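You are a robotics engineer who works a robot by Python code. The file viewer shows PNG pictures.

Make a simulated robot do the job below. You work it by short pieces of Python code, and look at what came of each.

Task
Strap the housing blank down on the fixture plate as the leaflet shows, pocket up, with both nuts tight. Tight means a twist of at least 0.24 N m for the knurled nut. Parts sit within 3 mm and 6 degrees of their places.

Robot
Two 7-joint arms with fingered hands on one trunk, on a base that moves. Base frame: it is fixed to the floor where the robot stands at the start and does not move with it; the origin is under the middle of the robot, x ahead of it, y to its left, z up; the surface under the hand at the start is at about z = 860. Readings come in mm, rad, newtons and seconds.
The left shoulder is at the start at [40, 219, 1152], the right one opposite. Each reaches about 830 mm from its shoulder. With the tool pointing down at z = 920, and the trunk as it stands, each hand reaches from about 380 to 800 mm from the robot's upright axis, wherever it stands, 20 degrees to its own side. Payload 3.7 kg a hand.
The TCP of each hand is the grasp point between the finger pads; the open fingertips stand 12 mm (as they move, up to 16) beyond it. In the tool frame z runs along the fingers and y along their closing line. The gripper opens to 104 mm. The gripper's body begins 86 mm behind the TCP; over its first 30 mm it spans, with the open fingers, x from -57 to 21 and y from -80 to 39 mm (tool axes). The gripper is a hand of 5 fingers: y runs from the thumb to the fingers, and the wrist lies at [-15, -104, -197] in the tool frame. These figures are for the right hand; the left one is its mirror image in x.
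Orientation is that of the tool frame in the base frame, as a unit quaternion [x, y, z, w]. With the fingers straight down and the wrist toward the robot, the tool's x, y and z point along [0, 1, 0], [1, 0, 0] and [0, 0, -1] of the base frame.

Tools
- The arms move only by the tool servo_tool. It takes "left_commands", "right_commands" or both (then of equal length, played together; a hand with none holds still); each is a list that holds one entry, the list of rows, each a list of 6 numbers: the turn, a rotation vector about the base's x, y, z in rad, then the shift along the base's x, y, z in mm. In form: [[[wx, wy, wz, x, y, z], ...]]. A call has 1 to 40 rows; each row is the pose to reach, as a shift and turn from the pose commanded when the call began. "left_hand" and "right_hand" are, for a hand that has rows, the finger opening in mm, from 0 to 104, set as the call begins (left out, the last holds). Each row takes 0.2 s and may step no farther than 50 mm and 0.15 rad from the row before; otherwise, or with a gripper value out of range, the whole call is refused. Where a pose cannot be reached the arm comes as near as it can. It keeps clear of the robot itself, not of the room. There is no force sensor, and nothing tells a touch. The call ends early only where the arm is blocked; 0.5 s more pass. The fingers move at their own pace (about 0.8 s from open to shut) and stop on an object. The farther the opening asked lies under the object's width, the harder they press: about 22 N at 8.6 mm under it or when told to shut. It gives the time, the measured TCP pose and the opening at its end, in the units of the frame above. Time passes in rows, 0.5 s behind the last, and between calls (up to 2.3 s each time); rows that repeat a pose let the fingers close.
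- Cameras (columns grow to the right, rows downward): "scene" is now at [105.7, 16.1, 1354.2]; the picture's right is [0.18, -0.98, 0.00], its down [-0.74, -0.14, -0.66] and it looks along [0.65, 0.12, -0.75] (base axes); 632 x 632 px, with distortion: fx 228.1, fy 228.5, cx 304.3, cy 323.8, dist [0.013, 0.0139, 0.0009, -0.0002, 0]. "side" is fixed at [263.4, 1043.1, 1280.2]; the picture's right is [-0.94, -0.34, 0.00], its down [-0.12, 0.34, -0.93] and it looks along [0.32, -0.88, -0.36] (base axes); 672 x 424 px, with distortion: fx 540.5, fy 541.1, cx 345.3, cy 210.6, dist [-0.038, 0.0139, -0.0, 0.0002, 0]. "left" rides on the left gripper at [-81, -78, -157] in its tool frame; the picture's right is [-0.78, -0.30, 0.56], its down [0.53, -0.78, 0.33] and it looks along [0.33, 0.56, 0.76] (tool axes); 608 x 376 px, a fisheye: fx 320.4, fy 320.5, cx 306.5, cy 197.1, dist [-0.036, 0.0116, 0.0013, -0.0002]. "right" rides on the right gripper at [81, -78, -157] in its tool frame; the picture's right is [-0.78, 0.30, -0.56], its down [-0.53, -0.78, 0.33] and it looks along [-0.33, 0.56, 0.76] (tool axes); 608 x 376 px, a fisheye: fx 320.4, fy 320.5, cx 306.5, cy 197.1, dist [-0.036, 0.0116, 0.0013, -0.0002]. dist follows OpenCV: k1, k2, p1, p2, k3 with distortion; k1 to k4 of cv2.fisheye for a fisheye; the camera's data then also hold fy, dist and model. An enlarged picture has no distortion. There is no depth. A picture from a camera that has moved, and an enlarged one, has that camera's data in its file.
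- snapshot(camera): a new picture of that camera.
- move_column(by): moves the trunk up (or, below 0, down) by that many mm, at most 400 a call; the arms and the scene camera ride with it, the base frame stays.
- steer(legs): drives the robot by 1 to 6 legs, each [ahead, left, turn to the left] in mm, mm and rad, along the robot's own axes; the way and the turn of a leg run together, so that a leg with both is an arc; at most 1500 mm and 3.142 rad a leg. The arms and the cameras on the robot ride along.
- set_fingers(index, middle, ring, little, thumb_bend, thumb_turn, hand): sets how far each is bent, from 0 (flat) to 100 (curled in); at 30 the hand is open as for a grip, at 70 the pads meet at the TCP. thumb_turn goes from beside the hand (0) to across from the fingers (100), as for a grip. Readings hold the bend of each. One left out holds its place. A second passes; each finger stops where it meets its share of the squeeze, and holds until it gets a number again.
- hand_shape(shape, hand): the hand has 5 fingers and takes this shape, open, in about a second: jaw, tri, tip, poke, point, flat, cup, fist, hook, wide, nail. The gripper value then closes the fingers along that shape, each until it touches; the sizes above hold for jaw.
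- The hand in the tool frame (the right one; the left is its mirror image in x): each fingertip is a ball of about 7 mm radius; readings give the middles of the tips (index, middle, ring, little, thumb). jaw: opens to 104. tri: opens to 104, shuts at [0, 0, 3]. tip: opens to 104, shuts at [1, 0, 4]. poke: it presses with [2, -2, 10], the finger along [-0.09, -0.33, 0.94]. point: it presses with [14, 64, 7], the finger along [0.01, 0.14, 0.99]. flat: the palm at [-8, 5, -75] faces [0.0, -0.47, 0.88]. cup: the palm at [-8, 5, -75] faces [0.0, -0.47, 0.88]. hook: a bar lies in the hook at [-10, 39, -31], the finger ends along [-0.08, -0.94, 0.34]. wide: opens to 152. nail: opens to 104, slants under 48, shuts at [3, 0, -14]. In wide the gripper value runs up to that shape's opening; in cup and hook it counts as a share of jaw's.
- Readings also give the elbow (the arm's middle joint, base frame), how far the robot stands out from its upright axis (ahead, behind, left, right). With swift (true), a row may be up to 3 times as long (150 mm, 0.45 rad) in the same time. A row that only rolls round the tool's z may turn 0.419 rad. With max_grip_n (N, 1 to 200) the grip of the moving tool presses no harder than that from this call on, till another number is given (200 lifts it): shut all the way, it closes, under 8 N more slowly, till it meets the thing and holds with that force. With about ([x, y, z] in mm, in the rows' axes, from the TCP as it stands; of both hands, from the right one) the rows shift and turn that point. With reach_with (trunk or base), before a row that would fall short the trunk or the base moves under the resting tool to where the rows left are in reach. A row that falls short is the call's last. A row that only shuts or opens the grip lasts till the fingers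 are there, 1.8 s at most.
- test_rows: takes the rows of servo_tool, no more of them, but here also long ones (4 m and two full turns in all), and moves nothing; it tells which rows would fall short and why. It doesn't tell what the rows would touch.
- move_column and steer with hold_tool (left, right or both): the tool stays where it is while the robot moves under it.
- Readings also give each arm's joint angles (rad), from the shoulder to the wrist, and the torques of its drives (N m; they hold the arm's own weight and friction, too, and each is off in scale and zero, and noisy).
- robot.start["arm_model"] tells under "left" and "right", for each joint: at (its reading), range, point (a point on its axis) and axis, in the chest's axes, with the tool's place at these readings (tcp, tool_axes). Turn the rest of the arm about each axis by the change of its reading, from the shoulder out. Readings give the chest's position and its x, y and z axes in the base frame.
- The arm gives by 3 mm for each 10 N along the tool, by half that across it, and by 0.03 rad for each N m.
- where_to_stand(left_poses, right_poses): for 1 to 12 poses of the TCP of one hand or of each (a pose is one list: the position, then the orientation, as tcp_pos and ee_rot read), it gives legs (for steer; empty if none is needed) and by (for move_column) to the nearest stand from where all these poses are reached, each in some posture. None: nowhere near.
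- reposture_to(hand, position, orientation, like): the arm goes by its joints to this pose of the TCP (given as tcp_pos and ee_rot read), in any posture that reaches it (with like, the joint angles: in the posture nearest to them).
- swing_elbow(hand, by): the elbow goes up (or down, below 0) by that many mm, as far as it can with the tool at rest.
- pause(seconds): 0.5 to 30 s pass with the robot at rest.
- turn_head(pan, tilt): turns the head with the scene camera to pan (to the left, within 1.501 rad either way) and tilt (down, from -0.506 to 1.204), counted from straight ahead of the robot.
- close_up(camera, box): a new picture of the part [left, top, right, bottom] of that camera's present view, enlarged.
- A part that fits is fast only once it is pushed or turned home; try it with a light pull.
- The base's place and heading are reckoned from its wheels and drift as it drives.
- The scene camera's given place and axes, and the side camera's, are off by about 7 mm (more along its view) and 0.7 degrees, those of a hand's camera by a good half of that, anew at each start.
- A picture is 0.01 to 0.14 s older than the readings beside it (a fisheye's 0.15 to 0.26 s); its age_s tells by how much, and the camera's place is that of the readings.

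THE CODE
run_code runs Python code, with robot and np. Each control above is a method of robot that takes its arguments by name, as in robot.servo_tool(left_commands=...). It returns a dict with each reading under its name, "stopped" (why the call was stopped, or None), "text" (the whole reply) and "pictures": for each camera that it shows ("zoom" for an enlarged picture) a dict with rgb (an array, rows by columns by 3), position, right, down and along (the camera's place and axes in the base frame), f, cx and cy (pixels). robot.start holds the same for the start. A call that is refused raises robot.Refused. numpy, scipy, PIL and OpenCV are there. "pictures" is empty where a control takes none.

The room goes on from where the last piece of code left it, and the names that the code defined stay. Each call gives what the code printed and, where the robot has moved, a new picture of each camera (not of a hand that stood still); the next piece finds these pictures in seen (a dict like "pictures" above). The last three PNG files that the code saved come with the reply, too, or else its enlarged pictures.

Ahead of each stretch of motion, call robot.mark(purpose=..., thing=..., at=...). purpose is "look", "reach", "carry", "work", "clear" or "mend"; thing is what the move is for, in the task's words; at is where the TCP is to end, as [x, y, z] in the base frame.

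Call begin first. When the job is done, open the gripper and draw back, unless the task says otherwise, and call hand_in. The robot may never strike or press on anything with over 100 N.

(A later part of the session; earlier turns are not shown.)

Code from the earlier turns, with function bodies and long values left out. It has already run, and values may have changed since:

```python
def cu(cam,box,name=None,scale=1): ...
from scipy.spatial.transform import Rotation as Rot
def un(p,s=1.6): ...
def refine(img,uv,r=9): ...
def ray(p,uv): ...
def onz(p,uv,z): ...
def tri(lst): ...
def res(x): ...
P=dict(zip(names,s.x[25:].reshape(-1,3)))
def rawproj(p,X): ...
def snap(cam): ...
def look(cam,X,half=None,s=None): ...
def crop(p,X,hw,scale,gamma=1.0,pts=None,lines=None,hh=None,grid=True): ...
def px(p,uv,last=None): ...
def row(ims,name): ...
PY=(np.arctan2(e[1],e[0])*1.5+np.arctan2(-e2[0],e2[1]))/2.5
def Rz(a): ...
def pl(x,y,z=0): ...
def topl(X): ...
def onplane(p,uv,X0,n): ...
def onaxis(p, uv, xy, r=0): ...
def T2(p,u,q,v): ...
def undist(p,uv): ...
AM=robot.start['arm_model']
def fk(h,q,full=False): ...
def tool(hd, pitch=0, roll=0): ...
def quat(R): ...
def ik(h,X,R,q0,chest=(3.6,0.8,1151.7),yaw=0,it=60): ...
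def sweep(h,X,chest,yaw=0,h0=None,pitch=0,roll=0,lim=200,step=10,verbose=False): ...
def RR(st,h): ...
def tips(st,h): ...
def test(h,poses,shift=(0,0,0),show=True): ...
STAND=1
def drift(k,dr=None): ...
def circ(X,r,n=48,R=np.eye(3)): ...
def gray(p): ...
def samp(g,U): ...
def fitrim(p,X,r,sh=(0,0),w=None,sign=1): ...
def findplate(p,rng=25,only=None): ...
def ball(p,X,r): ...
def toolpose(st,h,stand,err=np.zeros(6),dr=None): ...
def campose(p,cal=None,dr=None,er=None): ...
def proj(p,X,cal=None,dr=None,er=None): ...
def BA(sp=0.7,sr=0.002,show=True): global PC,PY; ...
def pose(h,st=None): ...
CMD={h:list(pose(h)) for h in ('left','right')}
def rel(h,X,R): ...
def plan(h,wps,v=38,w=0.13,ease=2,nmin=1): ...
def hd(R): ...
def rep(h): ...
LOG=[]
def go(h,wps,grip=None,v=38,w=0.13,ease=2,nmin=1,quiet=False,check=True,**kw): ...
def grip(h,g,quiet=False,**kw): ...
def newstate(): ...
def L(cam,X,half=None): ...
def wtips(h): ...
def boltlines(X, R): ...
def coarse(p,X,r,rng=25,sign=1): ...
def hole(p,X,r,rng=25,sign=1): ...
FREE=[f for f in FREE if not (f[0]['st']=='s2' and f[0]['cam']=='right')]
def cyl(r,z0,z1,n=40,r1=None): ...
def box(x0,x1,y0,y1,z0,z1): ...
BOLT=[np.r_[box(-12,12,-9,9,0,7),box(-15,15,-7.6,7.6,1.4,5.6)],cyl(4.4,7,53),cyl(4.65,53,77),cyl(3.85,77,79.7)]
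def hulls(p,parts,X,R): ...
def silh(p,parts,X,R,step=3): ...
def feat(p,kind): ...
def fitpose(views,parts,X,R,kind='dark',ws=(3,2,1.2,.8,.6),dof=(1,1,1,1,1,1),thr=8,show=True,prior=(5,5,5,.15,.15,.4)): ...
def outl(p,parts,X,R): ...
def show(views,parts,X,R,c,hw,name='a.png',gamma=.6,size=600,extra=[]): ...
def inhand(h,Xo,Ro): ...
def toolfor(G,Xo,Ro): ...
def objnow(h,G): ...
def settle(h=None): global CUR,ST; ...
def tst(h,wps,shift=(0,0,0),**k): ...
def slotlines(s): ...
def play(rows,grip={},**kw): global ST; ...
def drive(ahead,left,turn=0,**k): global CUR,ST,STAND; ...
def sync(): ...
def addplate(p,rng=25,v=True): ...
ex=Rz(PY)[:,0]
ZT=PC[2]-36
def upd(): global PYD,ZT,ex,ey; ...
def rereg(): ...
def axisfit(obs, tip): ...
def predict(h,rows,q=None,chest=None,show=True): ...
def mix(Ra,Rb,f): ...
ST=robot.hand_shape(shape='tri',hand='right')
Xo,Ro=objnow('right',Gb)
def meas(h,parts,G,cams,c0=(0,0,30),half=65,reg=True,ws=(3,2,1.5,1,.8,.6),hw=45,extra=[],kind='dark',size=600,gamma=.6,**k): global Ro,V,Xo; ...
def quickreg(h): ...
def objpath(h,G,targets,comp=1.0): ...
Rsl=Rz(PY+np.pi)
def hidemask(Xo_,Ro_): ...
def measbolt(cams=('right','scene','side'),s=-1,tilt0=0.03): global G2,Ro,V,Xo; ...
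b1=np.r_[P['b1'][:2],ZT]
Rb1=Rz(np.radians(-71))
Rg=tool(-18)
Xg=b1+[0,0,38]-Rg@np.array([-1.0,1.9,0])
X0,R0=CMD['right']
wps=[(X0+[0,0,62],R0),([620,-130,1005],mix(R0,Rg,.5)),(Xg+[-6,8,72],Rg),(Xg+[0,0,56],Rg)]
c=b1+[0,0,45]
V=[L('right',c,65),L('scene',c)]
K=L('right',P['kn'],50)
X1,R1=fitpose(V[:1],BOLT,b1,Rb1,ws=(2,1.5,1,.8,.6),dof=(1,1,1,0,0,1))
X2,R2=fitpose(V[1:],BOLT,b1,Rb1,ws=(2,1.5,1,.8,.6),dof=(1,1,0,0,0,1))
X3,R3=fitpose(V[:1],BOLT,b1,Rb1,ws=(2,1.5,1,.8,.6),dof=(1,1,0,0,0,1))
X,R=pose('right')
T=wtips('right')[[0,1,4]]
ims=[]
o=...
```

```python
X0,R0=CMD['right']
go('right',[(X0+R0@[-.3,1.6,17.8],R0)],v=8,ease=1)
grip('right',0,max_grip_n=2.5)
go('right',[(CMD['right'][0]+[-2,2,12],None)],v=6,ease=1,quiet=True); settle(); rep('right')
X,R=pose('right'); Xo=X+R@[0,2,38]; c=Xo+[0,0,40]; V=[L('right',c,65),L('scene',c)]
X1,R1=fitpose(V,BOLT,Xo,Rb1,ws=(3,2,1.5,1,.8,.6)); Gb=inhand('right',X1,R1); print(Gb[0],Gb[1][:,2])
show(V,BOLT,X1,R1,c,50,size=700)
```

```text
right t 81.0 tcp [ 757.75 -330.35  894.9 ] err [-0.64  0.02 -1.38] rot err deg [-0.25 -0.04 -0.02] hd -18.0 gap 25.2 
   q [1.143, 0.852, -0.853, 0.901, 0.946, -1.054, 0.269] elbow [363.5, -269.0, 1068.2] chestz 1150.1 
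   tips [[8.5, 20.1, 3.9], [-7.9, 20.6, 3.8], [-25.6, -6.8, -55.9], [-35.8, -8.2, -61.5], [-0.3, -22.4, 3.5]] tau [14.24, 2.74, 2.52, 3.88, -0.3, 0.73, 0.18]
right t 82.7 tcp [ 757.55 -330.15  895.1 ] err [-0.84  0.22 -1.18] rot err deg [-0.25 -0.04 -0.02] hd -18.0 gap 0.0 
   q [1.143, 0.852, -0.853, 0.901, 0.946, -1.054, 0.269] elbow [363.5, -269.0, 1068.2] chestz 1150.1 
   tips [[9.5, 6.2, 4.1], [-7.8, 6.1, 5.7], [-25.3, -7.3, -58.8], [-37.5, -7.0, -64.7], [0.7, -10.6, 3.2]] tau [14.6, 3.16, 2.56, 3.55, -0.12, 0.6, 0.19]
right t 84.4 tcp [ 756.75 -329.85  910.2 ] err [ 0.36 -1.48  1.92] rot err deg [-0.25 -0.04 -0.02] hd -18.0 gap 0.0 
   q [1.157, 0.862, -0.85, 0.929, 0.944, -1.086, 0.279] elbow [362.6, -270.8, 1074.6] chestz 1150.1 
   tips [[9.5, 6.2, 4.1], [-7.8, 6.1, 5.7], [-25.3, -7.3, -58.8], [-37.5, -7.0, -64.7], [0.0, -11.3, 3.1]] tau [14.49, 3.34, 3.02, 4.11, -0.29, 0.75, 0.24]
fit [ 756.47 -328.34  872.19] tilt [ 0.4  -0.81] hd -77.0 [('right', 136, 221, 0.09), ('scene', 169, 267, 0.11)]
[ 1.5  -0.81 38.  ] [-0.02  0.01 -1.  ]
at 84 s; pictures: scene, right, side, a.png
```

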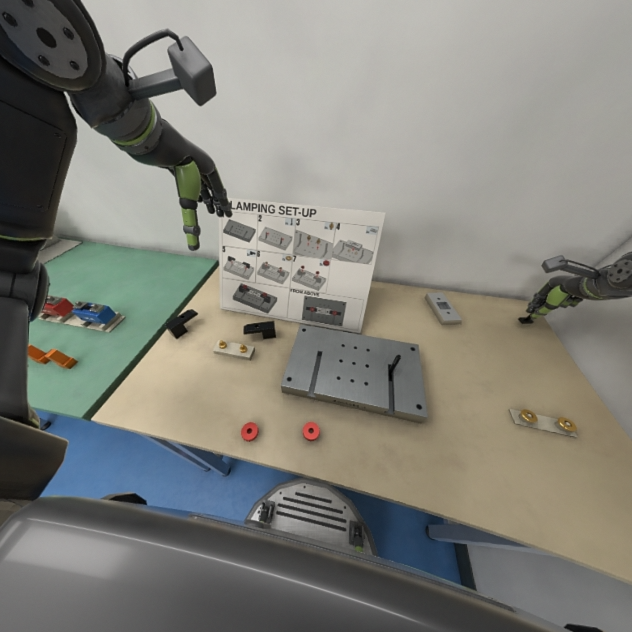

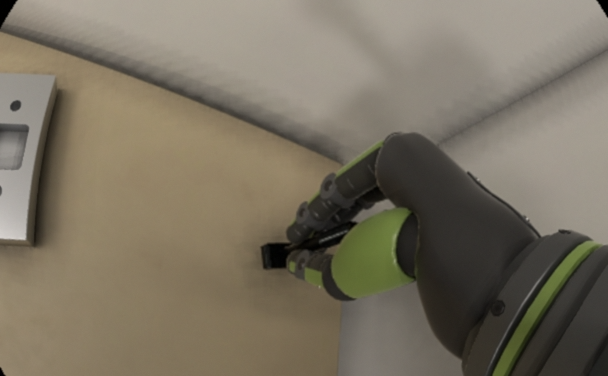

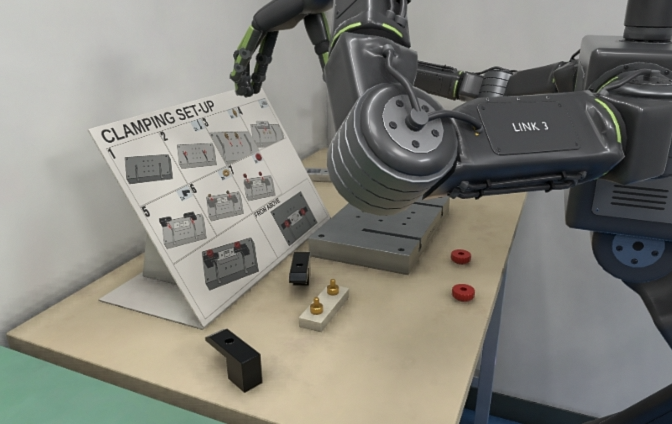

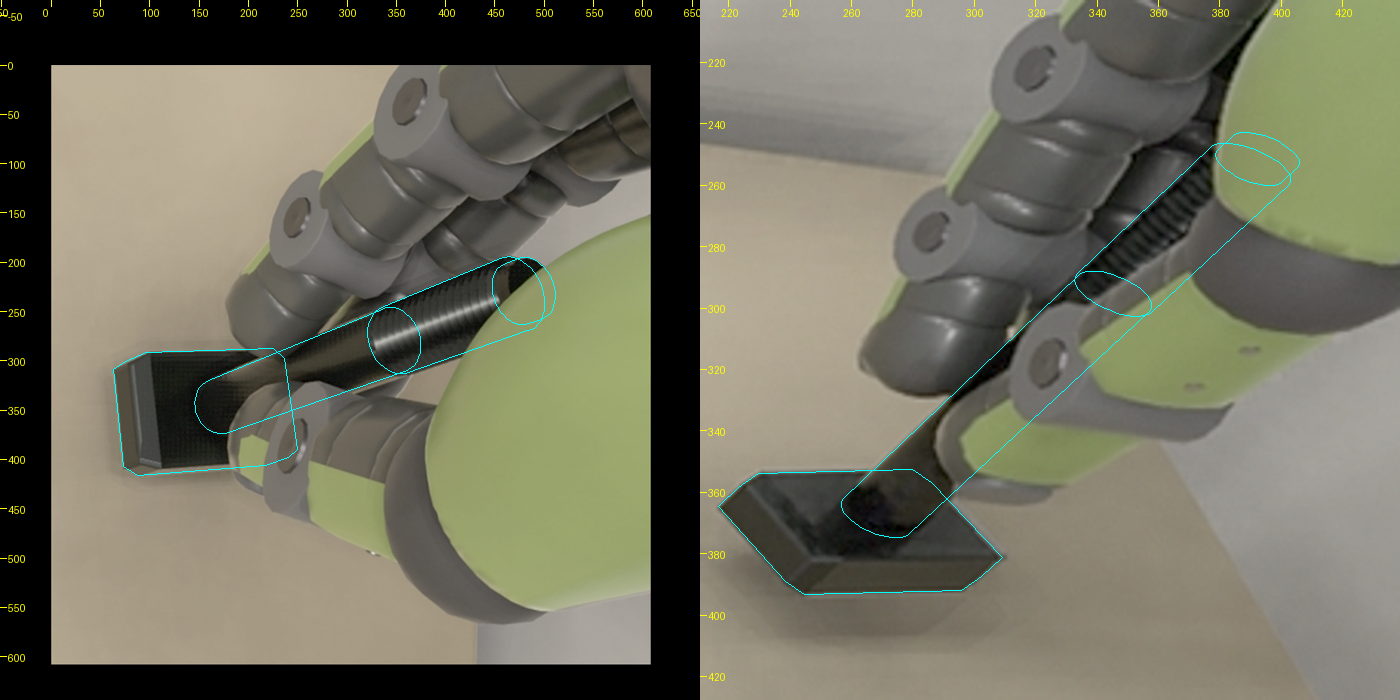

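```python
def inhandC(h,Xo,Ro):
    X,R=CMD[h]; return R.T@(Xo-X),R.T@Ro
def objC(h,G):
    X,R=CMD[h]; return X+R@G[0],R@G[1]
Gb=inhandC('right',X1,R1); Rsl=Rz(PY)
Xt,Rt=toolfor(Gb,pl(-113,82,-21.2),Rsl); Xe,_=toolfor(Gb,pl(1,82,-21.2),Rsl); print(Xt,hd(Rt)); X0,R0=CMD['right']
wps=[([725,-300,945],mix(R0,Rt,.1)),([560,-100,975],mix(R0,Rt,.6)),([450,60,962],Rt),(Xt+[3,-25,32],Rt),(Xt,Rt)]
for sh in (0,-25,-45):
    tst('right',wps+[(Xe,Rt)],shift=(sh,0,0)); 
o=predict('right',plan('right',wps+[(Xe,Rt)]),show=True); print(min(a[1][1] for a in o),min(a[1][2] for a in o),max(a[3] for a in o))
```

```text
[407.36 217.03 910.97] 56.63991225563169
24 every row is in reach
24 every row is in reach
24 every row is in reach
0 q [ 1.15  0.88 -0.85  0.96  0.96 -1.1   0.27] elbow [ 356. -277. 1076.] wrist [ 646. -308. 1115.] e 0.2
4 q [ 1.06  1.16 -0.85  1.58  1.19 -1.19  0.28] elbow [ 285. -327. 1093.] wrist [ 561. -255. 1160.] e 0.0
8 q [ 1.01  1.28 -0.85  2.04  1.32 -1.17  0.3 ] elbow [ 251. -342. 1106.] wrist [ 483. -174. 1171.] e 0.0
12 q [ 0.98  1.18 -0.85  2.36  1.34 -1.22  0.31] elbow [ 274. -330. 1088.] wrist [ 420.  -88. 1165.] e 0.0
16 q [ 0.89  0.61 -0.85  2.49  1.04 -1.61  0.51] elbow [ 371. -212.  992.] wrist [ 377.   34. 1152.] e 0.0
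20 q [ 0.64  0.19 -0.85  2.26  0.63 -1.75  0.29] elbow [353. -88. 906.] wrist [ 400.  120. 1107.] e 0.0
23 q [ 0.79  0.26 -0.85  2.02  0.78 -1.57  0.21] elbow [ 385. -109.  942.] wrist [ 473.  116. 1107.] e 0.0
-341.88951684449853 884.5859321479198 0.18424392538994244
at 84 s; pictures: scene, side
```

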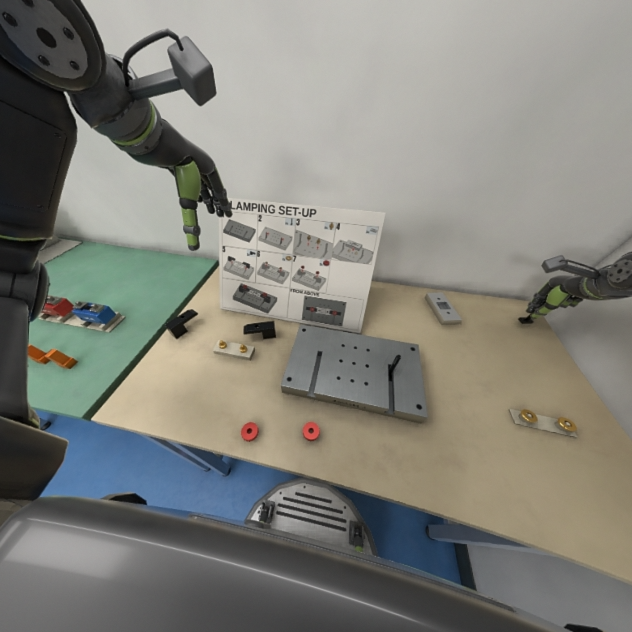

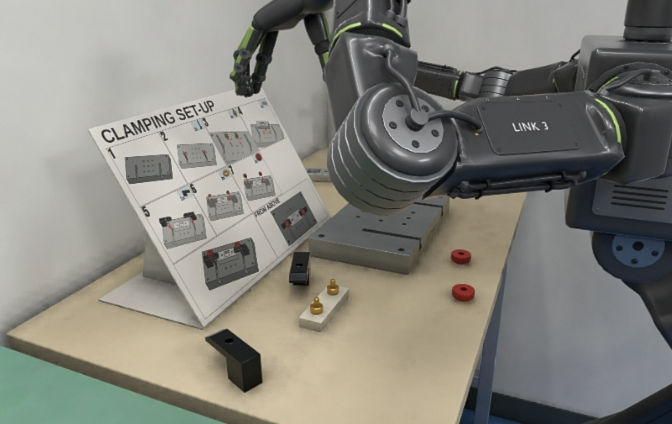

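```python
def simrows(h,rows,q,ch,Wj=np.ones(7),pull=0,qref=None):
    q=np.array(q,float); lo,hi=np.array(AM[h]['range']).T; out=[]; Wi=np.diag(1/np.array(Wj))
    for X,R in rows:
        for k in range(8):
            x,Q,pts,axs=fk(h,q,True); e=np.r_[(X-ch-x)/300,Rot.from_matrix(R@Q.T).as_rotvec()]
            J=np.r_[np.cross(axs,x-pts).T/300,axs.T]; Jp=Wi@J.T@np.linalg.inv(J@Wi@J.T+1e-4*np.eye(6)); dq=Jp@e
            if pull and k==0: dq+=(np.eye(7)-Jp@J)@((qref-q)*pull)
            q=np.clip(q+dq*min(1,.3/max(np.abs(dq).max(),1e-9)),lo,hi)
            if k and np.abs(dq).max()<1e-3: break
        out.append((q.copy(),pts[3]+ch,pts[5]+ch,np.linalg.norm(e[:3])*300))
    return out
segs=[]
for (r0,c0),(r1,c1) in zip(LOG[:-1],LOG[1:]):
    if np.linalg.norm(np.array(r0['chest position'])-r1['chest position'])>8 or r1['stopped']: continue
    qa,qb=np.array(r0['right_joint angles']),np.array(r1['right_joint angles'])
    if np.abs(qa-qb).max()<.15: continue
    Xa,Ra=fk('right',qa);Xb_,Rb_=fk('right',qb); n=12
    segs.append((qa,qb,[(Xa+(Xb_-Xa)*t,mix(Ra,Rb_,t)) for t in np.linspace(0,1,n+1)[1:]]))
for nm,W in [('eq',np.ones(7)),('prox heavy',[4,4,4,2,1,1,1]),('j3',[1,1,6,1,1,1,1]),('prox v heavy',[10,10,10,5,1,1,1])]:
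    print(nm,[(round(qb[2]-qa[2],2),round(simrows('right',rows,qa,np.zeros(3),W)[-1][0][2]-qa[2],2)) for qa,qb,rows in segs])
```

```text
eq [(np.float64(-0.15), np.float64(-0.16)), (np.float64(0.25), np.float64(0.29)), (np.float64(-0.42), np.float64(-0.17)), (np.float64(0.03), np.float64(0.04)), (np.float64(-0.01), np.float64(-0.02)), (np.float64(-0.01), np.float64(-0.01)), (np.float64(0.06), np.float64(0.08))]
prox heavy [(np.float64(-0.15), np.float64(-0.04)), (np.float64(0.25), np.float64(0.01)), (np.float64(-0.42), np.float64(-0.07)), (np.float64(0.03), np.float64(0.02)), (np.float64(-0.01), np.float64(-0.05)), (np.float64(-0.01), np.float64(0.0)), (np.float64(0.06), np.float64(0.11))]
j3 [(np.float64(-0.15), np.float64(-0.05)), (np.float64(0.25), np.float64(0.07)), (np.float64(-0.42), np.float64(-0.07)), (np.float64(0.03), np.float64(0.01)), (np.float64(-0.01), np.float64(-0.01)), (np.float64(-0.01), np.float64(-0.0)), (np.float64(0.06), np.float64(0.03))]
prox v heavy [(np.float64(-0.15), np.float64(-0.01)), (np.float64(0.25), np.float64(-0.07)), (np.float64(-0.42), np.float64(-0.04)), (np.float64(0.03), np.float64(0.02)), (np.float64(-0.01), np.float64(-0.06)), (np.float64(-0.01), np.float64(0.0)), (np.float64(0.06), np.float64(0.11))]
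at 84 s; pictures: none, as the robot has not moved
```

```python
def pred(h,wps,dch=(0,0,0),show=True,**k):
    rows=plan(h,wps,**k); ch=np.array(ST['chest position']); D,t=drift(STAND); ch=D@ch+t
    if np.any(dch):
        rows0=[(CMD[h][0]-np.array(dch)*f,CMD[h][1]) for f in (.25,.5,.75,1)]; rows=rows0+[(X-np.array(dch),R) for X,R in rows]
    o=simrows(h,rows,ST[h+'_joint angles'],ch); E_=np.array([a[1]+dch for a in o]); 
    if show: print(' elbow min y %.0f, max y %.0f, min z %.0f at'%(E_[:,1].min(),E_[:,1].max(),E_[:,2].min()),E_[E_[:,2].argmin()].round(),'end q',o[-1][0],'end elbow',E_[-1].round(),'max e %.1f'%max(a[3] for a in o))
    return o
for d in [(0,0,0),(0,0,70),(-50,0,0),(-80,0,0),(-50,0,70)]:
    print(d); pred('right',wps+[(Xe,Rt)],d)
```

```text
(0, 0, 0)
 elbow min y -341, max y -145, min z 993 at [ 410. -145.  993.] end q [ 1.07  0.42 -1.17  2.01  0.93 -1.32  0.43] end elbow [ 418. -157. 1015.] max e 0.2
(0, 0, 70)
 elbow min y -341, max y -155, min z 1008 at [ 362. -155. 1008.] end q [ 0.88  0.42 -1.17  1.95  0.78 -1.23  0.34] end elbow [ 388. -156. 1038.] max e 0.2
(-50, 0, 0)
 elbow min y -320, max y -145, min z 998 at [ 361. -151.  998.] end q [ 1.09  0.38 -1.13  1.82  0.99 -1.27  0.28] end elbow [ 374. -145. 1019.] max e 0.8
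(-80, 0, 0)
 elbow min y -309, max y -140, min z 1011 at [ 337. -155. 1011.] end q [ 1.14  0.36 -1.15  1.7   1.04 -1.22  0.21] end elbow [ 352. -140. 1031.] max e 36.9
(-50, 0, 70)
 elbow min y -323, max y -146, min z 1027 at [ 327. -159. 1027.] end q [ 0.96  0.38 -1.17  1.76  0.88 -1.15  0.23] end elbow [ 354. -146. 1054.] max e 13.0
at 84 s; pictures: none, as the robot has not moved
```

```python
wps=[([738,-295,950],mix(R0,Rt,.08)),([660,-110,1005],mix(R0,Rt,.45)),([535,95,1010],mix(R0,Rt,.9)),(Xt+[14,-14,52],Rt)]
o=pred('right',wps+[(Xt,Rt),(Xe,Rt)])
if min(a[1][1] for a in o)>-335:
    robot.mark(purpose="carry",thing="second T-bolt",at=Xe.tolist())
    go('right',wps,v=30,w=.11); pred('right',[(Xt,Rt),(Xe,Rt)])
```

```text
elbow min y -301, max y -148, min z 1003 at [ 414. -148. 1003.] end q [ 1.1   0.43 -1.2   2.01  0.95 -1.29  0.45] end elbow [ 420. -160. 1023.] max e 0.2
right t 90.3 tcp [421.78 202.42 962.9 ] err [ 0.42 -0.61 -0.07] rot err deg [-0.15  0.16 -0.15] hd 56.5 gap 0.0 
   q [1.145, 0.41, -1.134, 2.379, 0.976, -1.573, 0.757] elbow [429.6, -148.8, 1034.4] chestz 1150.9 
   tips [[9.5, 6.2, 4.1], [-7.8, 6.1, 5.7], [-25.3, -7.3, -58.8], [-37.5, -7.0, -64.7], [0.1, -10.0, 3.0]] tau [11.15, -0.3, 3.41, 2.28, -0.92, 0.59, 0.19]
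 elbow min y -160, max y -149, min z 1004 at [ 413. -151. 1004.] end q [ 1.09  0.44 -1.2   2.01  0.95 -1.29  0.45] end elbow [ 419. -160. 1023.] max e 0.2
at 90 s; pictures: scene, right, side
```

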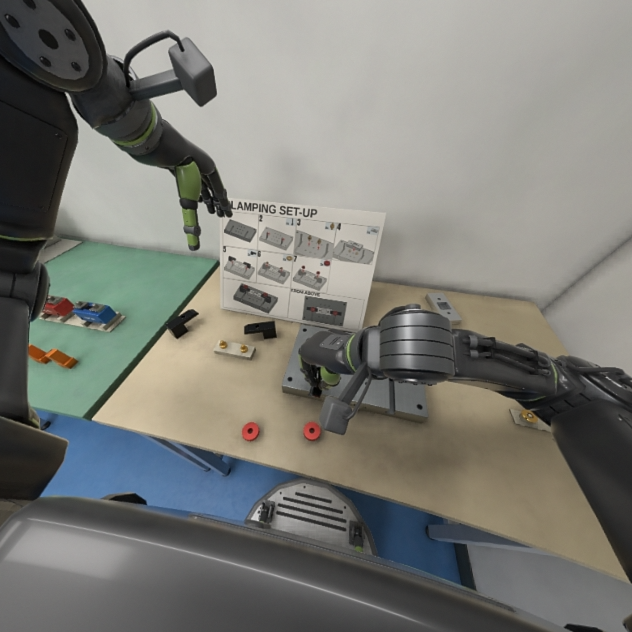

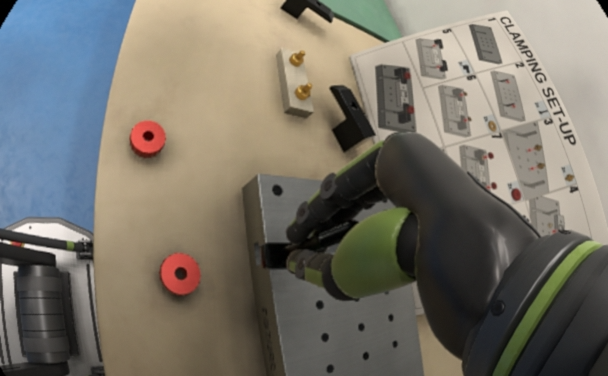

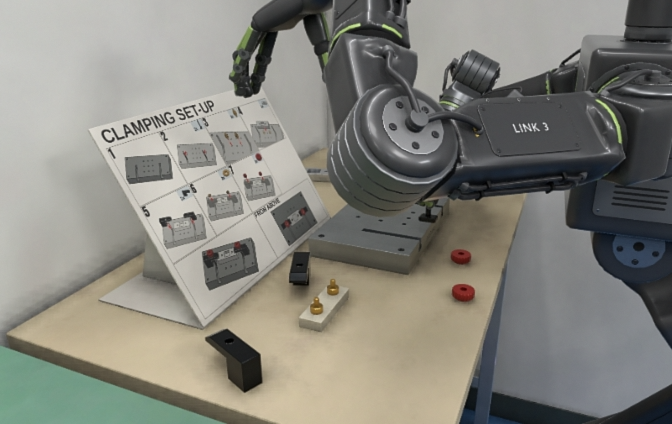

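```python
go('right',[(Xt+[0,-3,30],Rt),(Xt,Rt)],v=16,quiet=True); settle(); rep('right')
def meas(h,parts,G,cams,c0=(0,0,30),half=65,reg=True,ws=(3,2,1.5,1,.8,.6),hw=45,extra=[],kind='dark',size=600,gamma=.6,mask=None,**k):
    global V,Xo,Ro
    Xo,Ro=objC(h,G); c=Xo+np.array(c0)
    V=[L(cm,c,half if cm in('left','right') else None) for cm in cams]
    if reg: quickreg(h)
    if mask:
        for p in V: p['mask']=mask(Xo,Ro)
    Xo,Ro=fitpose(V,parts,Xo,Ro,kind=kind,ws=ws,**k); G2=inhandC(h,Xo,Ro)
    print('in plate',topl(Xo),'slip',G2[0]-G[0],np.degrees(Rot.from_matrix(G2[1]@G[1].T).as_rotvec()))
    show(V,parts,Xo,Ro,c,hw,extra=extra,size=size,gamma=gamma); return G2
G2=meas('right',BOLT,Gb,['right','scene','side'],c0=(8,0,25),extra=slotlines(1))
```

```text
right t 92.3 tcp [407.29 217.33 911.6 ] err [-0.07  0.3   0.63] rot err deg [-0.15  0.16 -0.15] hd 56.5 gap 0.0 
   q [1.051, 0.398, -1.283, 2.382, 0.78, -1.51, 0.785] elbow [421.1, -145.8, 1004.9] chestz 1149.4 
   tips [[9.5, 6.2, 4.1], [-7.8, 6.1, 5.7], [-25.3, -7.3, -58.8], [-37.5, -7.0, -64.7], [0.1, -10.0, 3.0]] tau [10.64, -1.02, 3.08, 3.36, -0.79, 0.43, 0.26]
 reg right 6 [-0.74 -1.48 -1.83] [-0.03  0.04 -0.01] rms 0.8
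 reg scene 4 [ 0.01 -0.02  0.01] [-0. -0. -0.] rms 0.0
fit [407.82 216.97 874.82] tilt [1.11 0.94] hd -3.6 [('right', 129, 226, 0.09), ('scene', 73, 179, 0.12), ('side', 137, 263, 0.12)]
in plate [-113.09   81.75  -21.27] slip [-0.06 -0.26  0.06] [1.41 0.38 1.21]
at 92 s; pictures: scene, right, side, a.png
```

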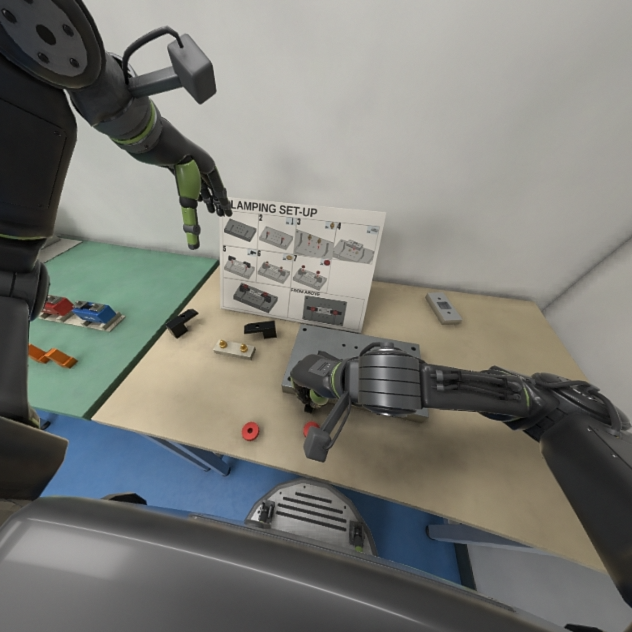

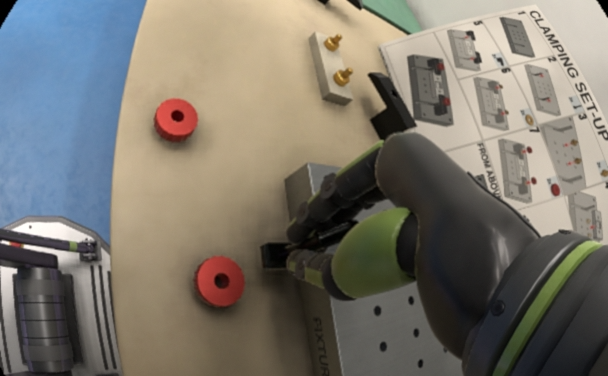

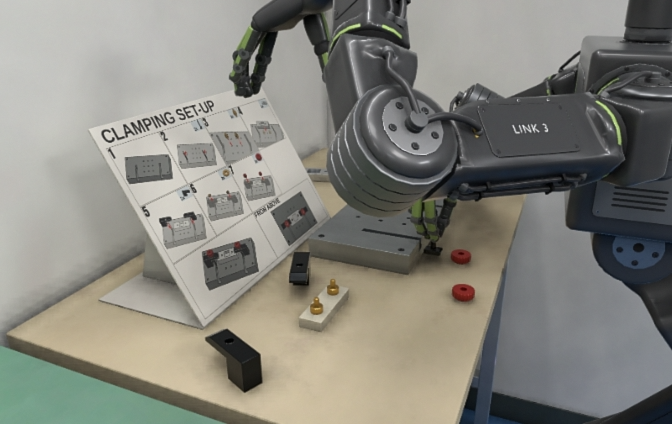

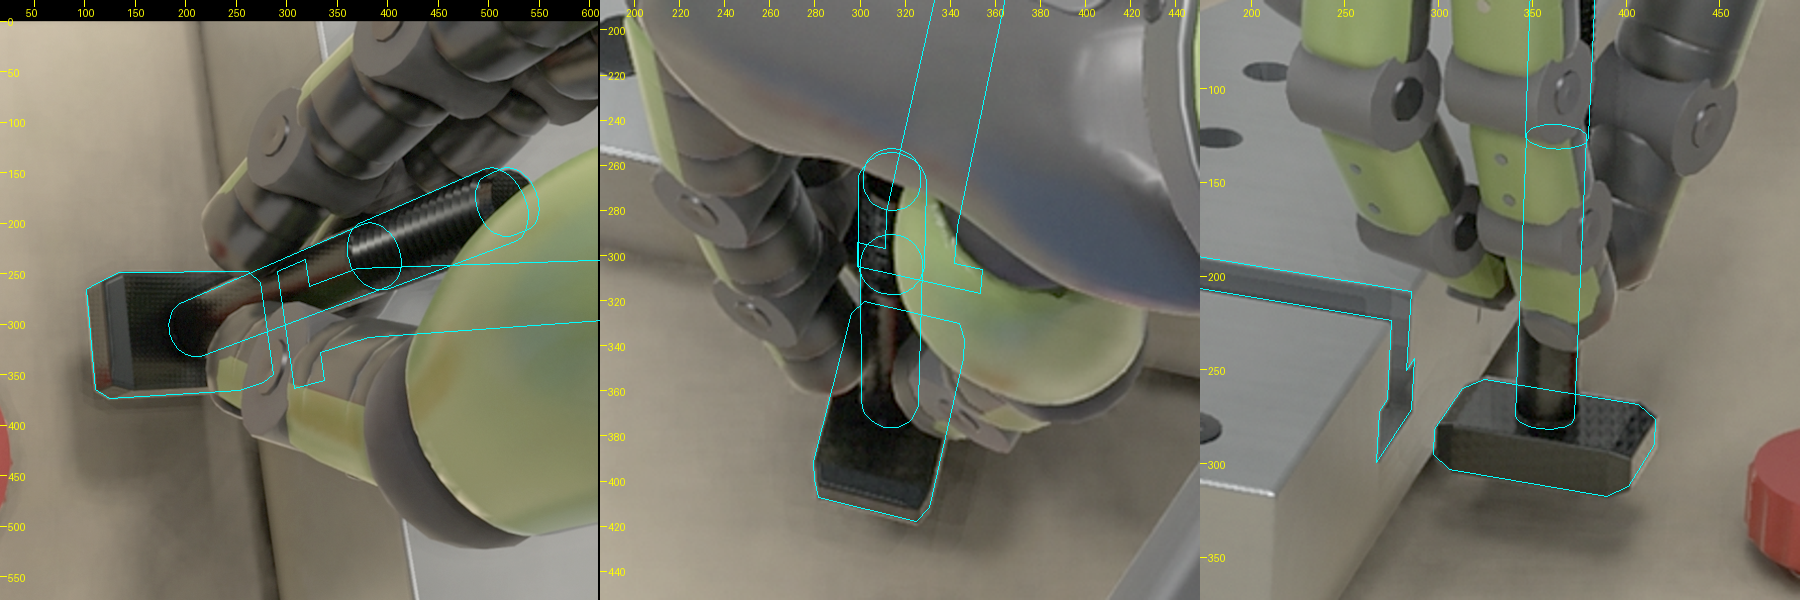

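```python
Gb=G2
go('right',[toolfor(Gb,pl(x,82,-21.2),Rsl) for x in (-107,-68)],v=5,w=.03,ease=1,quiet=True); settle(); rep('right')
G2=meas('right',BOLT,Gb,['right','scene','side'],c0=(0,0,35),extra=slotlines(1),mask=hidemask,prior=(3,1,.5,.1,.1,.01))
```

```text
right t 95.1 tcp [450.79 216.19 910.1 ] err [-0.94  1.38 -0.92] rot err deg [0.04 0.31 0.06] hd 57.9 gap 0.0 
   q [1.063, 0.454, -1.244, 2.267, 0.838, -1.381, 0.634] elbow [417.5, -163.8, 1010.8] chestz 1149.3 
   tips [[9.5, 6.2, 4.1], [-7.8, 6.1, 5.7], [-25.3, -7.3, -58.8], [-37.5, -7.0, -64.7], [0.1, -10.0, 3.0]] tau [10.79, -0.02, 3.63, 3.02, -0.76, 0.55, 0.16]
 reg right 10 [-0.6  -0.41 -0.12] [ 0.02 -0.03 -0.03] rms 0.3
 reg scene 5 [ 0.03 -0.01  0.02] [-0. -0. -0.] rms 0.1
fit [451.77 215.71 873.77] tilt [0.33 0.14] hd -2.3 [('right', 86, 227, 0.16), ('scene', 65, 185, 0.18), ('side', 35, 264, 0.15)]
in plate [-69.12  82.3  -22.31] slip [ 1.14 -0.33  1.08] [ 0.29  0.21 -0.03]
at 95 s; pictures: scene, right, side, a.png
```

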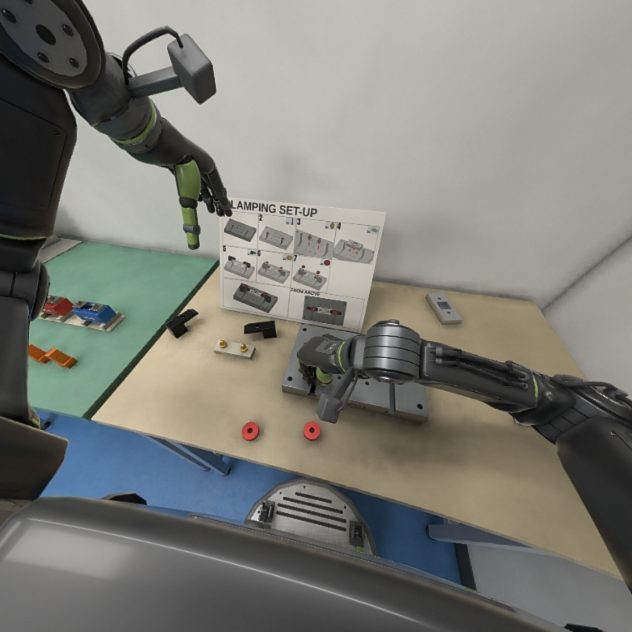

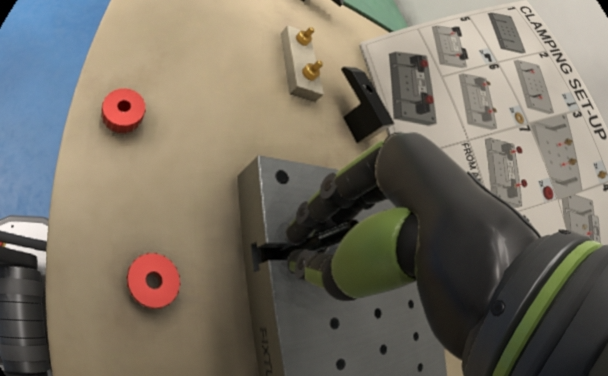

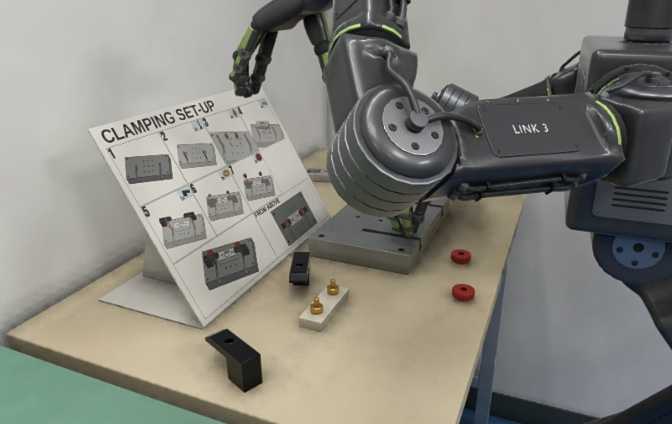

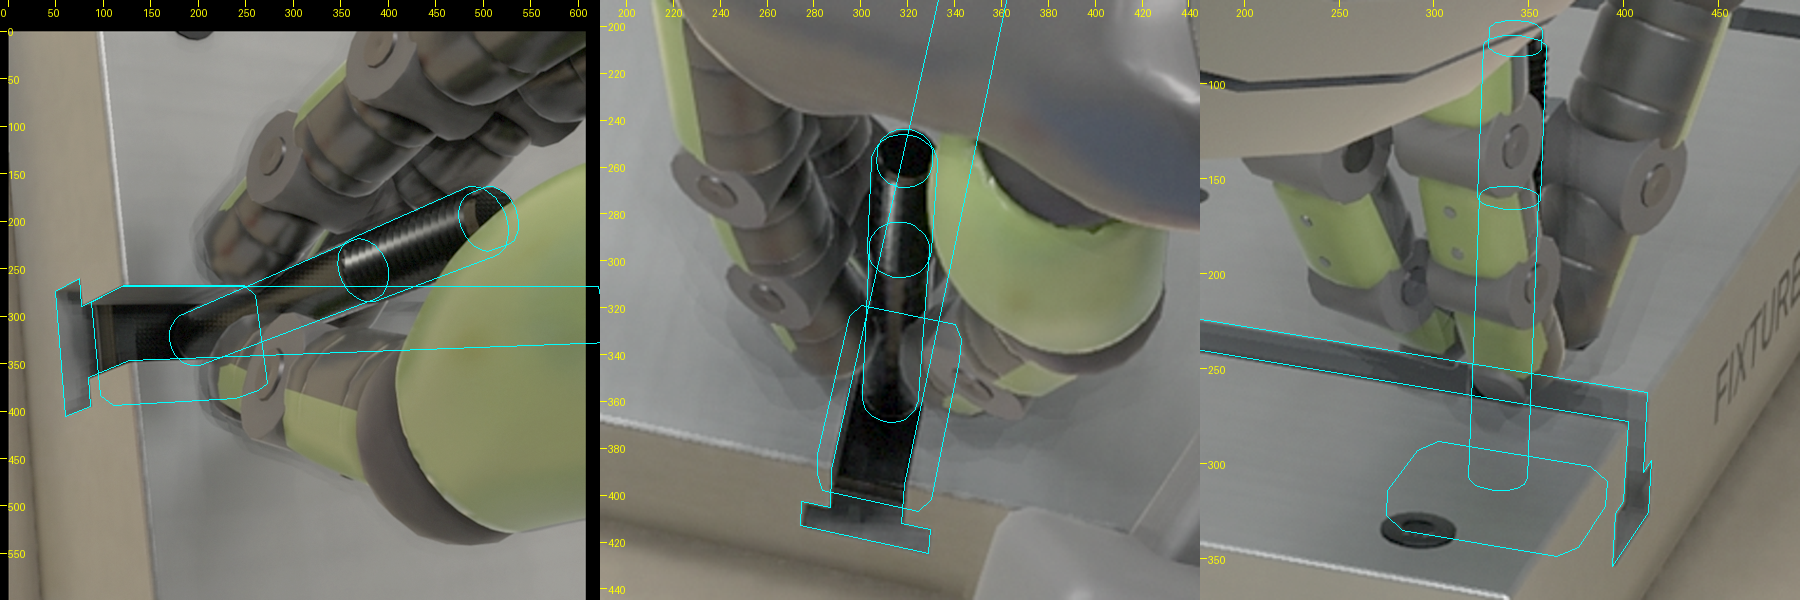

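```python
X0,R0=CMD['right']
go('right',[(X0+ex*70.6+[0,0,.4],R0)],v=9,ease=1,quiet=True); settle(); rep('right')
Gb=inhandC('right',pl(1,82,-21.6),Rsl)
G2=meas('right',BOLT,Gb,['right','scene','side'],c0=(0,0,40),extra=slotlines(1),mask=hidemask,prior=(3,1,.5,.1,.1,.01)); print(topl(Xo+Ro[:,2]*79.7))
```

```text
right t 97.9 tcp [521.48 212.34 911.8 ] err [-0.79  0.43  0.38] rot err deg [-0.1   0.23  0.17] hd 58.0 gap 0.0 
   q [1.101, 0.457, -1.199, 2.035, 0.951, -1.265, 0.433] elbow [421.5, -164.7, 1022.9] chestz 1149.4 
   tips [[9.5, 6.2, 4.1], [-7.8, 6.1, 5.7], [-25.3, -7.3, -58.8], [-37.5, -7.0, -64.7], [0.1, -10.0, 3.0]] tau [12.16, -0.37, 4.25, 3.13, -0.72, 0.64, 0.18]
right no plate
 reg scene 10 [ 0.05 -0.06 -0.02] [-0.   -0.   -0.01] rms 0.1
fit [516.   212.59 881.56] tilt [1.65 0.1 ] hd -2.3 [('right', 79, 230, 0.19), ('scene', 88, 201, 0.25), ('side', 17, 263, 0.15)]
in plate [ -4.81  81.81 -14.52] slip [ 4.82 -2.8  -7.27] [ 0.96  1.34 -0.01]
[-2.53 82.05 65.15]
at 98 s; pictures: scene, right, side, a.png
```

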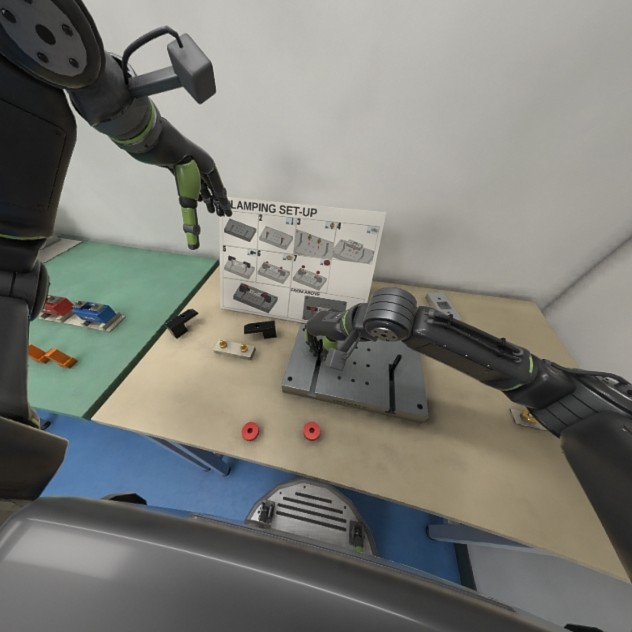

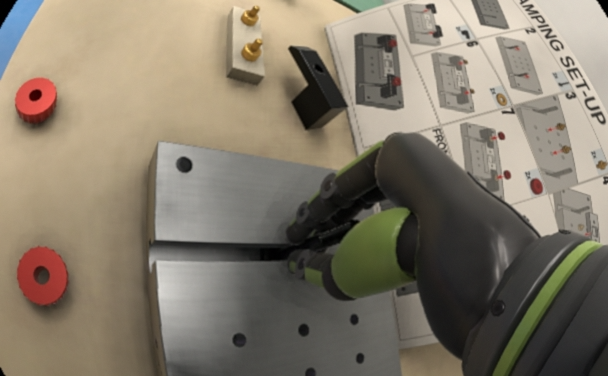

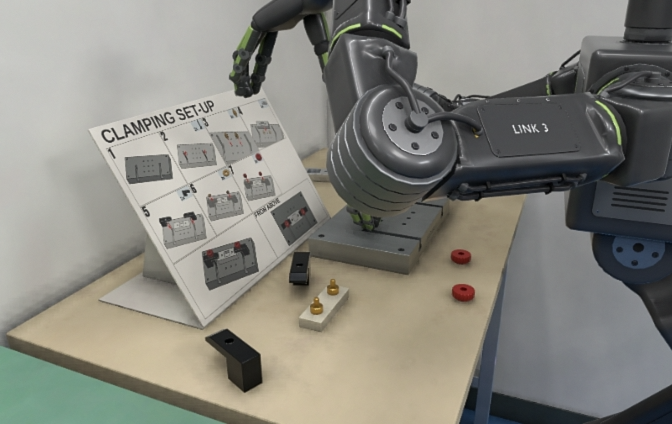

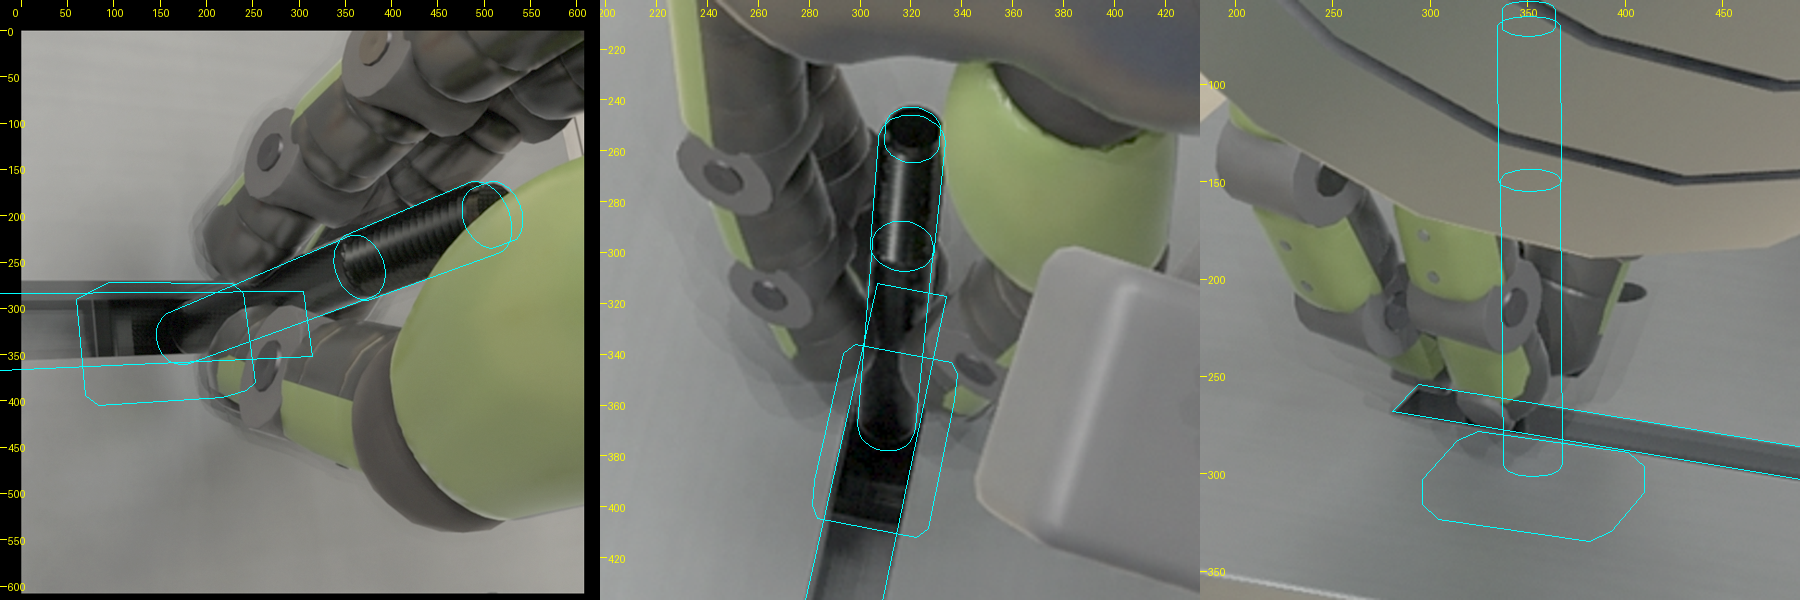

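```python
X1,R1=fitpose(V[:2],BOLT,pl(1,82,-21.7),Rsl,ws=(1.5,1,.8,.6),dof=(1,1,0,1,1,0)); print(topl(X1),topl(X1+R1[:,2]*79.7))
PINM=[cyl(9,0,9.2),cyl(9,9.2,10,r1=8.2),cyl(4,10,19.8),cyl(4,19.8,22,r1=2.7)]
PINS=[]
for n in ('p1','p2'):
    c=P[n]-[0,0,11]; W=[L('scene',c),L('side',c),L('right',c,30),L('left',c,30)]
    X1,R1=fitpose(W[:2],PINM,P[n]-[0,0,22],np.eye(3),kind='gold',dof=(1,1,1,0,0,0),ws=(2,1.2,.8,.6)); PINS.append(X1)
show(W,PINM,X1,R1,c,22,size=450,gamma=.9)
Rg=tool(-55); Xg=PINS[0]+[0,0,11.7]
wl=[([540,415,1040],mix(CMD['left'][1],Rg,.6)),(Xg+[0,0,30],Rg)]
full=wl+[(Xg,Rg),(Xg+[0,0,40],Rg),(pl(0,90,95),Rg),(pl(0,-30,50),Rg),(pl(0,-30,11),Rg)]
tst('left',full); o=pred('left',full); print([o[i][1].round() for i in (12,-1)])
```

```text
fit [516.2  211.5  874.38] tilt [6.03 1.26] hd -2.4 [('right', 19, 238, 0.3), ('scene', 86, 210, 0.19)]
[ -4.57  80.73 -21.7 ] [ 3.73 82.83 57.54]
fit [518.69 402.67 875.53] tilt [0. 0.] hd 0.0 [('scene', 115, 115, 0.17), ('side', 98, 107, 0.17)]
fit [520.97 458.62 875.5 ] tilt [0. 0.] hd 0.0 [('scene', 114, 114, 0.19), ('side', 104, 111, 0.17)]
22 left hand would fall short: row 18, 19, 20, 21, 22 (row 18: the arm would meet the other arm; short by 21.0 mm and 0.0 rad; the last pose is in reach with the trunk moved by -250.0 mm; with reach_with the robot looks for a place from which the rows are in reach)
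 elbow min y 460, max y 685, min z 1000 at [ 424.  466. 1000.] end q [ 1.04  0.28 -1.16  1.94  0.85 -1.39  0.48] end elbow [ 424.  466. 1000.] max e 0.2
[array([ 313.,  651., 1048.]), array([ 424.,  466., 1000.])]
at 98 s; pictures: scene, side, a.png
```

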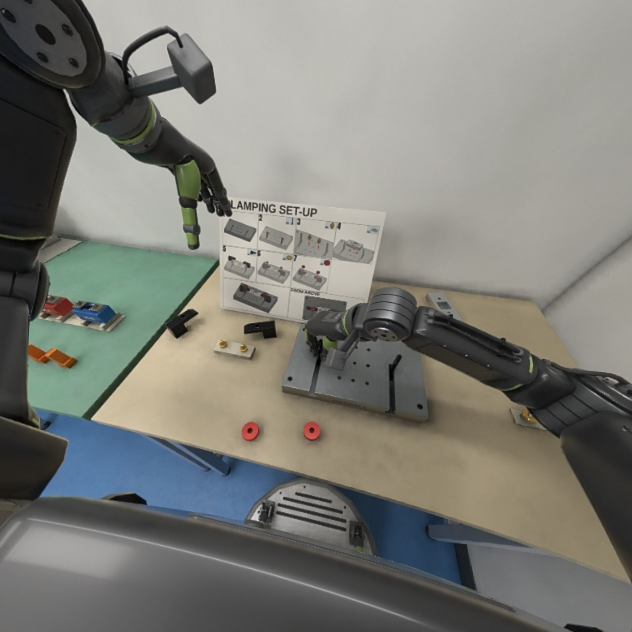

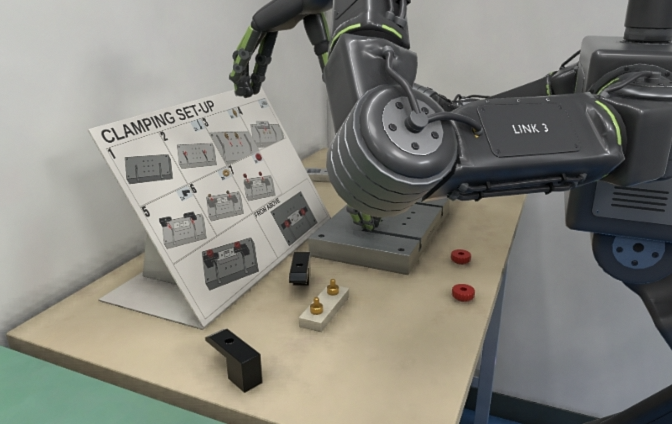

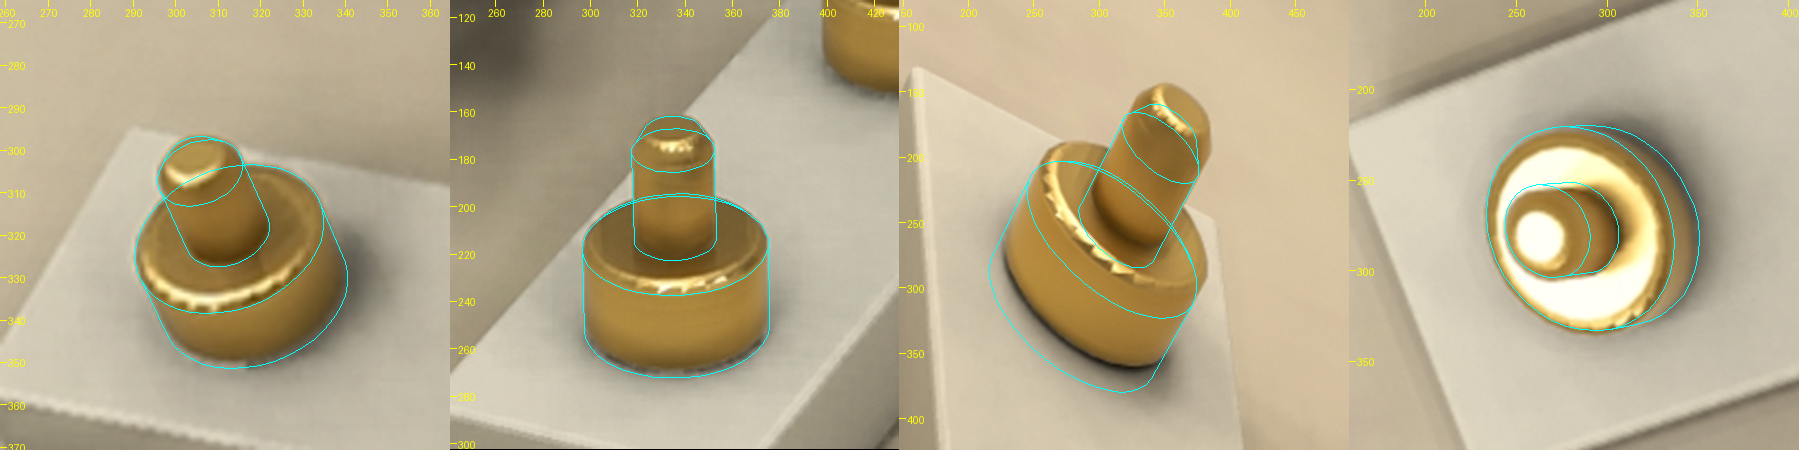

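```python
def go2(W,grip={},v=34,w=.13,**kw):
    rows={h:plan(h,wp,v,w) for h,wp in W.items()}; n=max(len(r) for r in rows.values())
    rows={h:plan(h,wp,v,w,nmin=n) for h,wp in W.items()}
    t=robot.test_rows(**{h+'_commands':[[rel(h,X,R) for X,R in rows[h]]] for h in rows})
    if 'every row is in reach' not in t['text']: print(t['text']); raise RuntimeError('reach')
    return play(rows,grip,**kw)
for Q in PINS: Q[2]=ZT+16
Xg=PINS[0]+[0,0,11.7]; wl=[([545,412,1040],mix(CMD['left'][1],Rg,.6)),(Xg+[0,0,26],Rg)]
X0,R0=CMD['right']; wr=[(X0+[0,0,64],R0),([545,90,1005],R0),([600,-110,1010],tool(55))]
pred('right',wr)
robot.mark(purpose="clear",thing="second T-bolt",at=[600,-110,1010])
grip('right',28,quiet=True)
robot.mark(purpose="reach",thing="first locating pin",at=Xg.tolist())
ST=robot.hand_shape(shape='tri',hand='left')
go2({'left':wl,'right':wr},{'left':32},v=30); settle(); rep('left'); rep('right')
c=PINS[0]+[0,0,20]; V=[L('left',c,60),L('scene',c),L('side',c)]; T=wtips('left')[[0,1,4]]
X1,R1=fitpose(V[:1],PINM,PINS[0],np.eye(3),kind='gold',dof=(1,1,0,0,0,0),ws=(3,2,1.2,.8,.6)); X,R=pose('left'); print('pin in tool',R.T@(X1-X),R.T@(PINS[0]-X))
ims=[]
for p in V:
    o,Rc=campose(p); h=int(40*p['f']/((c-o)@Rc[:,2])); ims.append(crop(p,c,h,300/h,.8,lines=outl(p,PINM,PINS[0],np.eye(3))+[ball(p,t,7.3) for t in T]))
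row(ims,'a.png')
```

```text
elbow min y -316, max y -161, min z 1030 at [ 420. -164. 1030.] end q [ 1.15  1.09 -0.81  1.69  1.69 -1.38 -0.43] end elbow [ 304. -316. 1097.] max e 0.2
left t 105.2 tcp [517.34 404.64 915.3 ] err [-1.35  1.97  1.52] rot err deg [-0.07  0.22  0.23] hd -54.8 gap 32.7 
   q [0.846, 1.239, -0.86, 2.115, 1.515, -1.058, -0.201] elbow [249.3, 691.5, 1082.9] chestz 1148.8 
   tips [[-9.0, 23.5, 3.6], [9.2, 22.7, 3.7], [24.4, -7.4, -56.3], [36.6, -7.5, -62.3], [0.6, -23.9, 3.3]] tau [12.28, 3.37, 3.84, 0.21, 0.03, 0.55, 0.11]
right t 105.2 tcp [ 599.03 -108.92 1010.  ] err [-0.97  1.08 -0.  ] rot err deg [ 0.18 -0.18 -0.07] hd 54.9 gap 30.2 
   q [1.15, 1.1, -0.808, 1.709, 1.693, -1.375, -0.419] elbow [303.8, -315.0, 1093.3] chestz 1148.8 
   tips [[8.0, 21.9, 4.0], [-8.0, 21.1, 3.7], [-25.5, -7.3, -54.7], [-36.7, -7.8, -61.4], [0.2, -23.3, 3.4]] tau [11.09, 2.46, 4.2, 1.66, 0.41, 0.64, 0.23]
fit [519.59 402.78 876.08] tilt [0. 0.] hd 0.0 [('left', 122, 122, 0.17)]
pin in tool [ 0.92  2.86 39.21] [ 0.12  2.44 39.21]
at 105 s; pictures: scene, right, left, side, a.png
```

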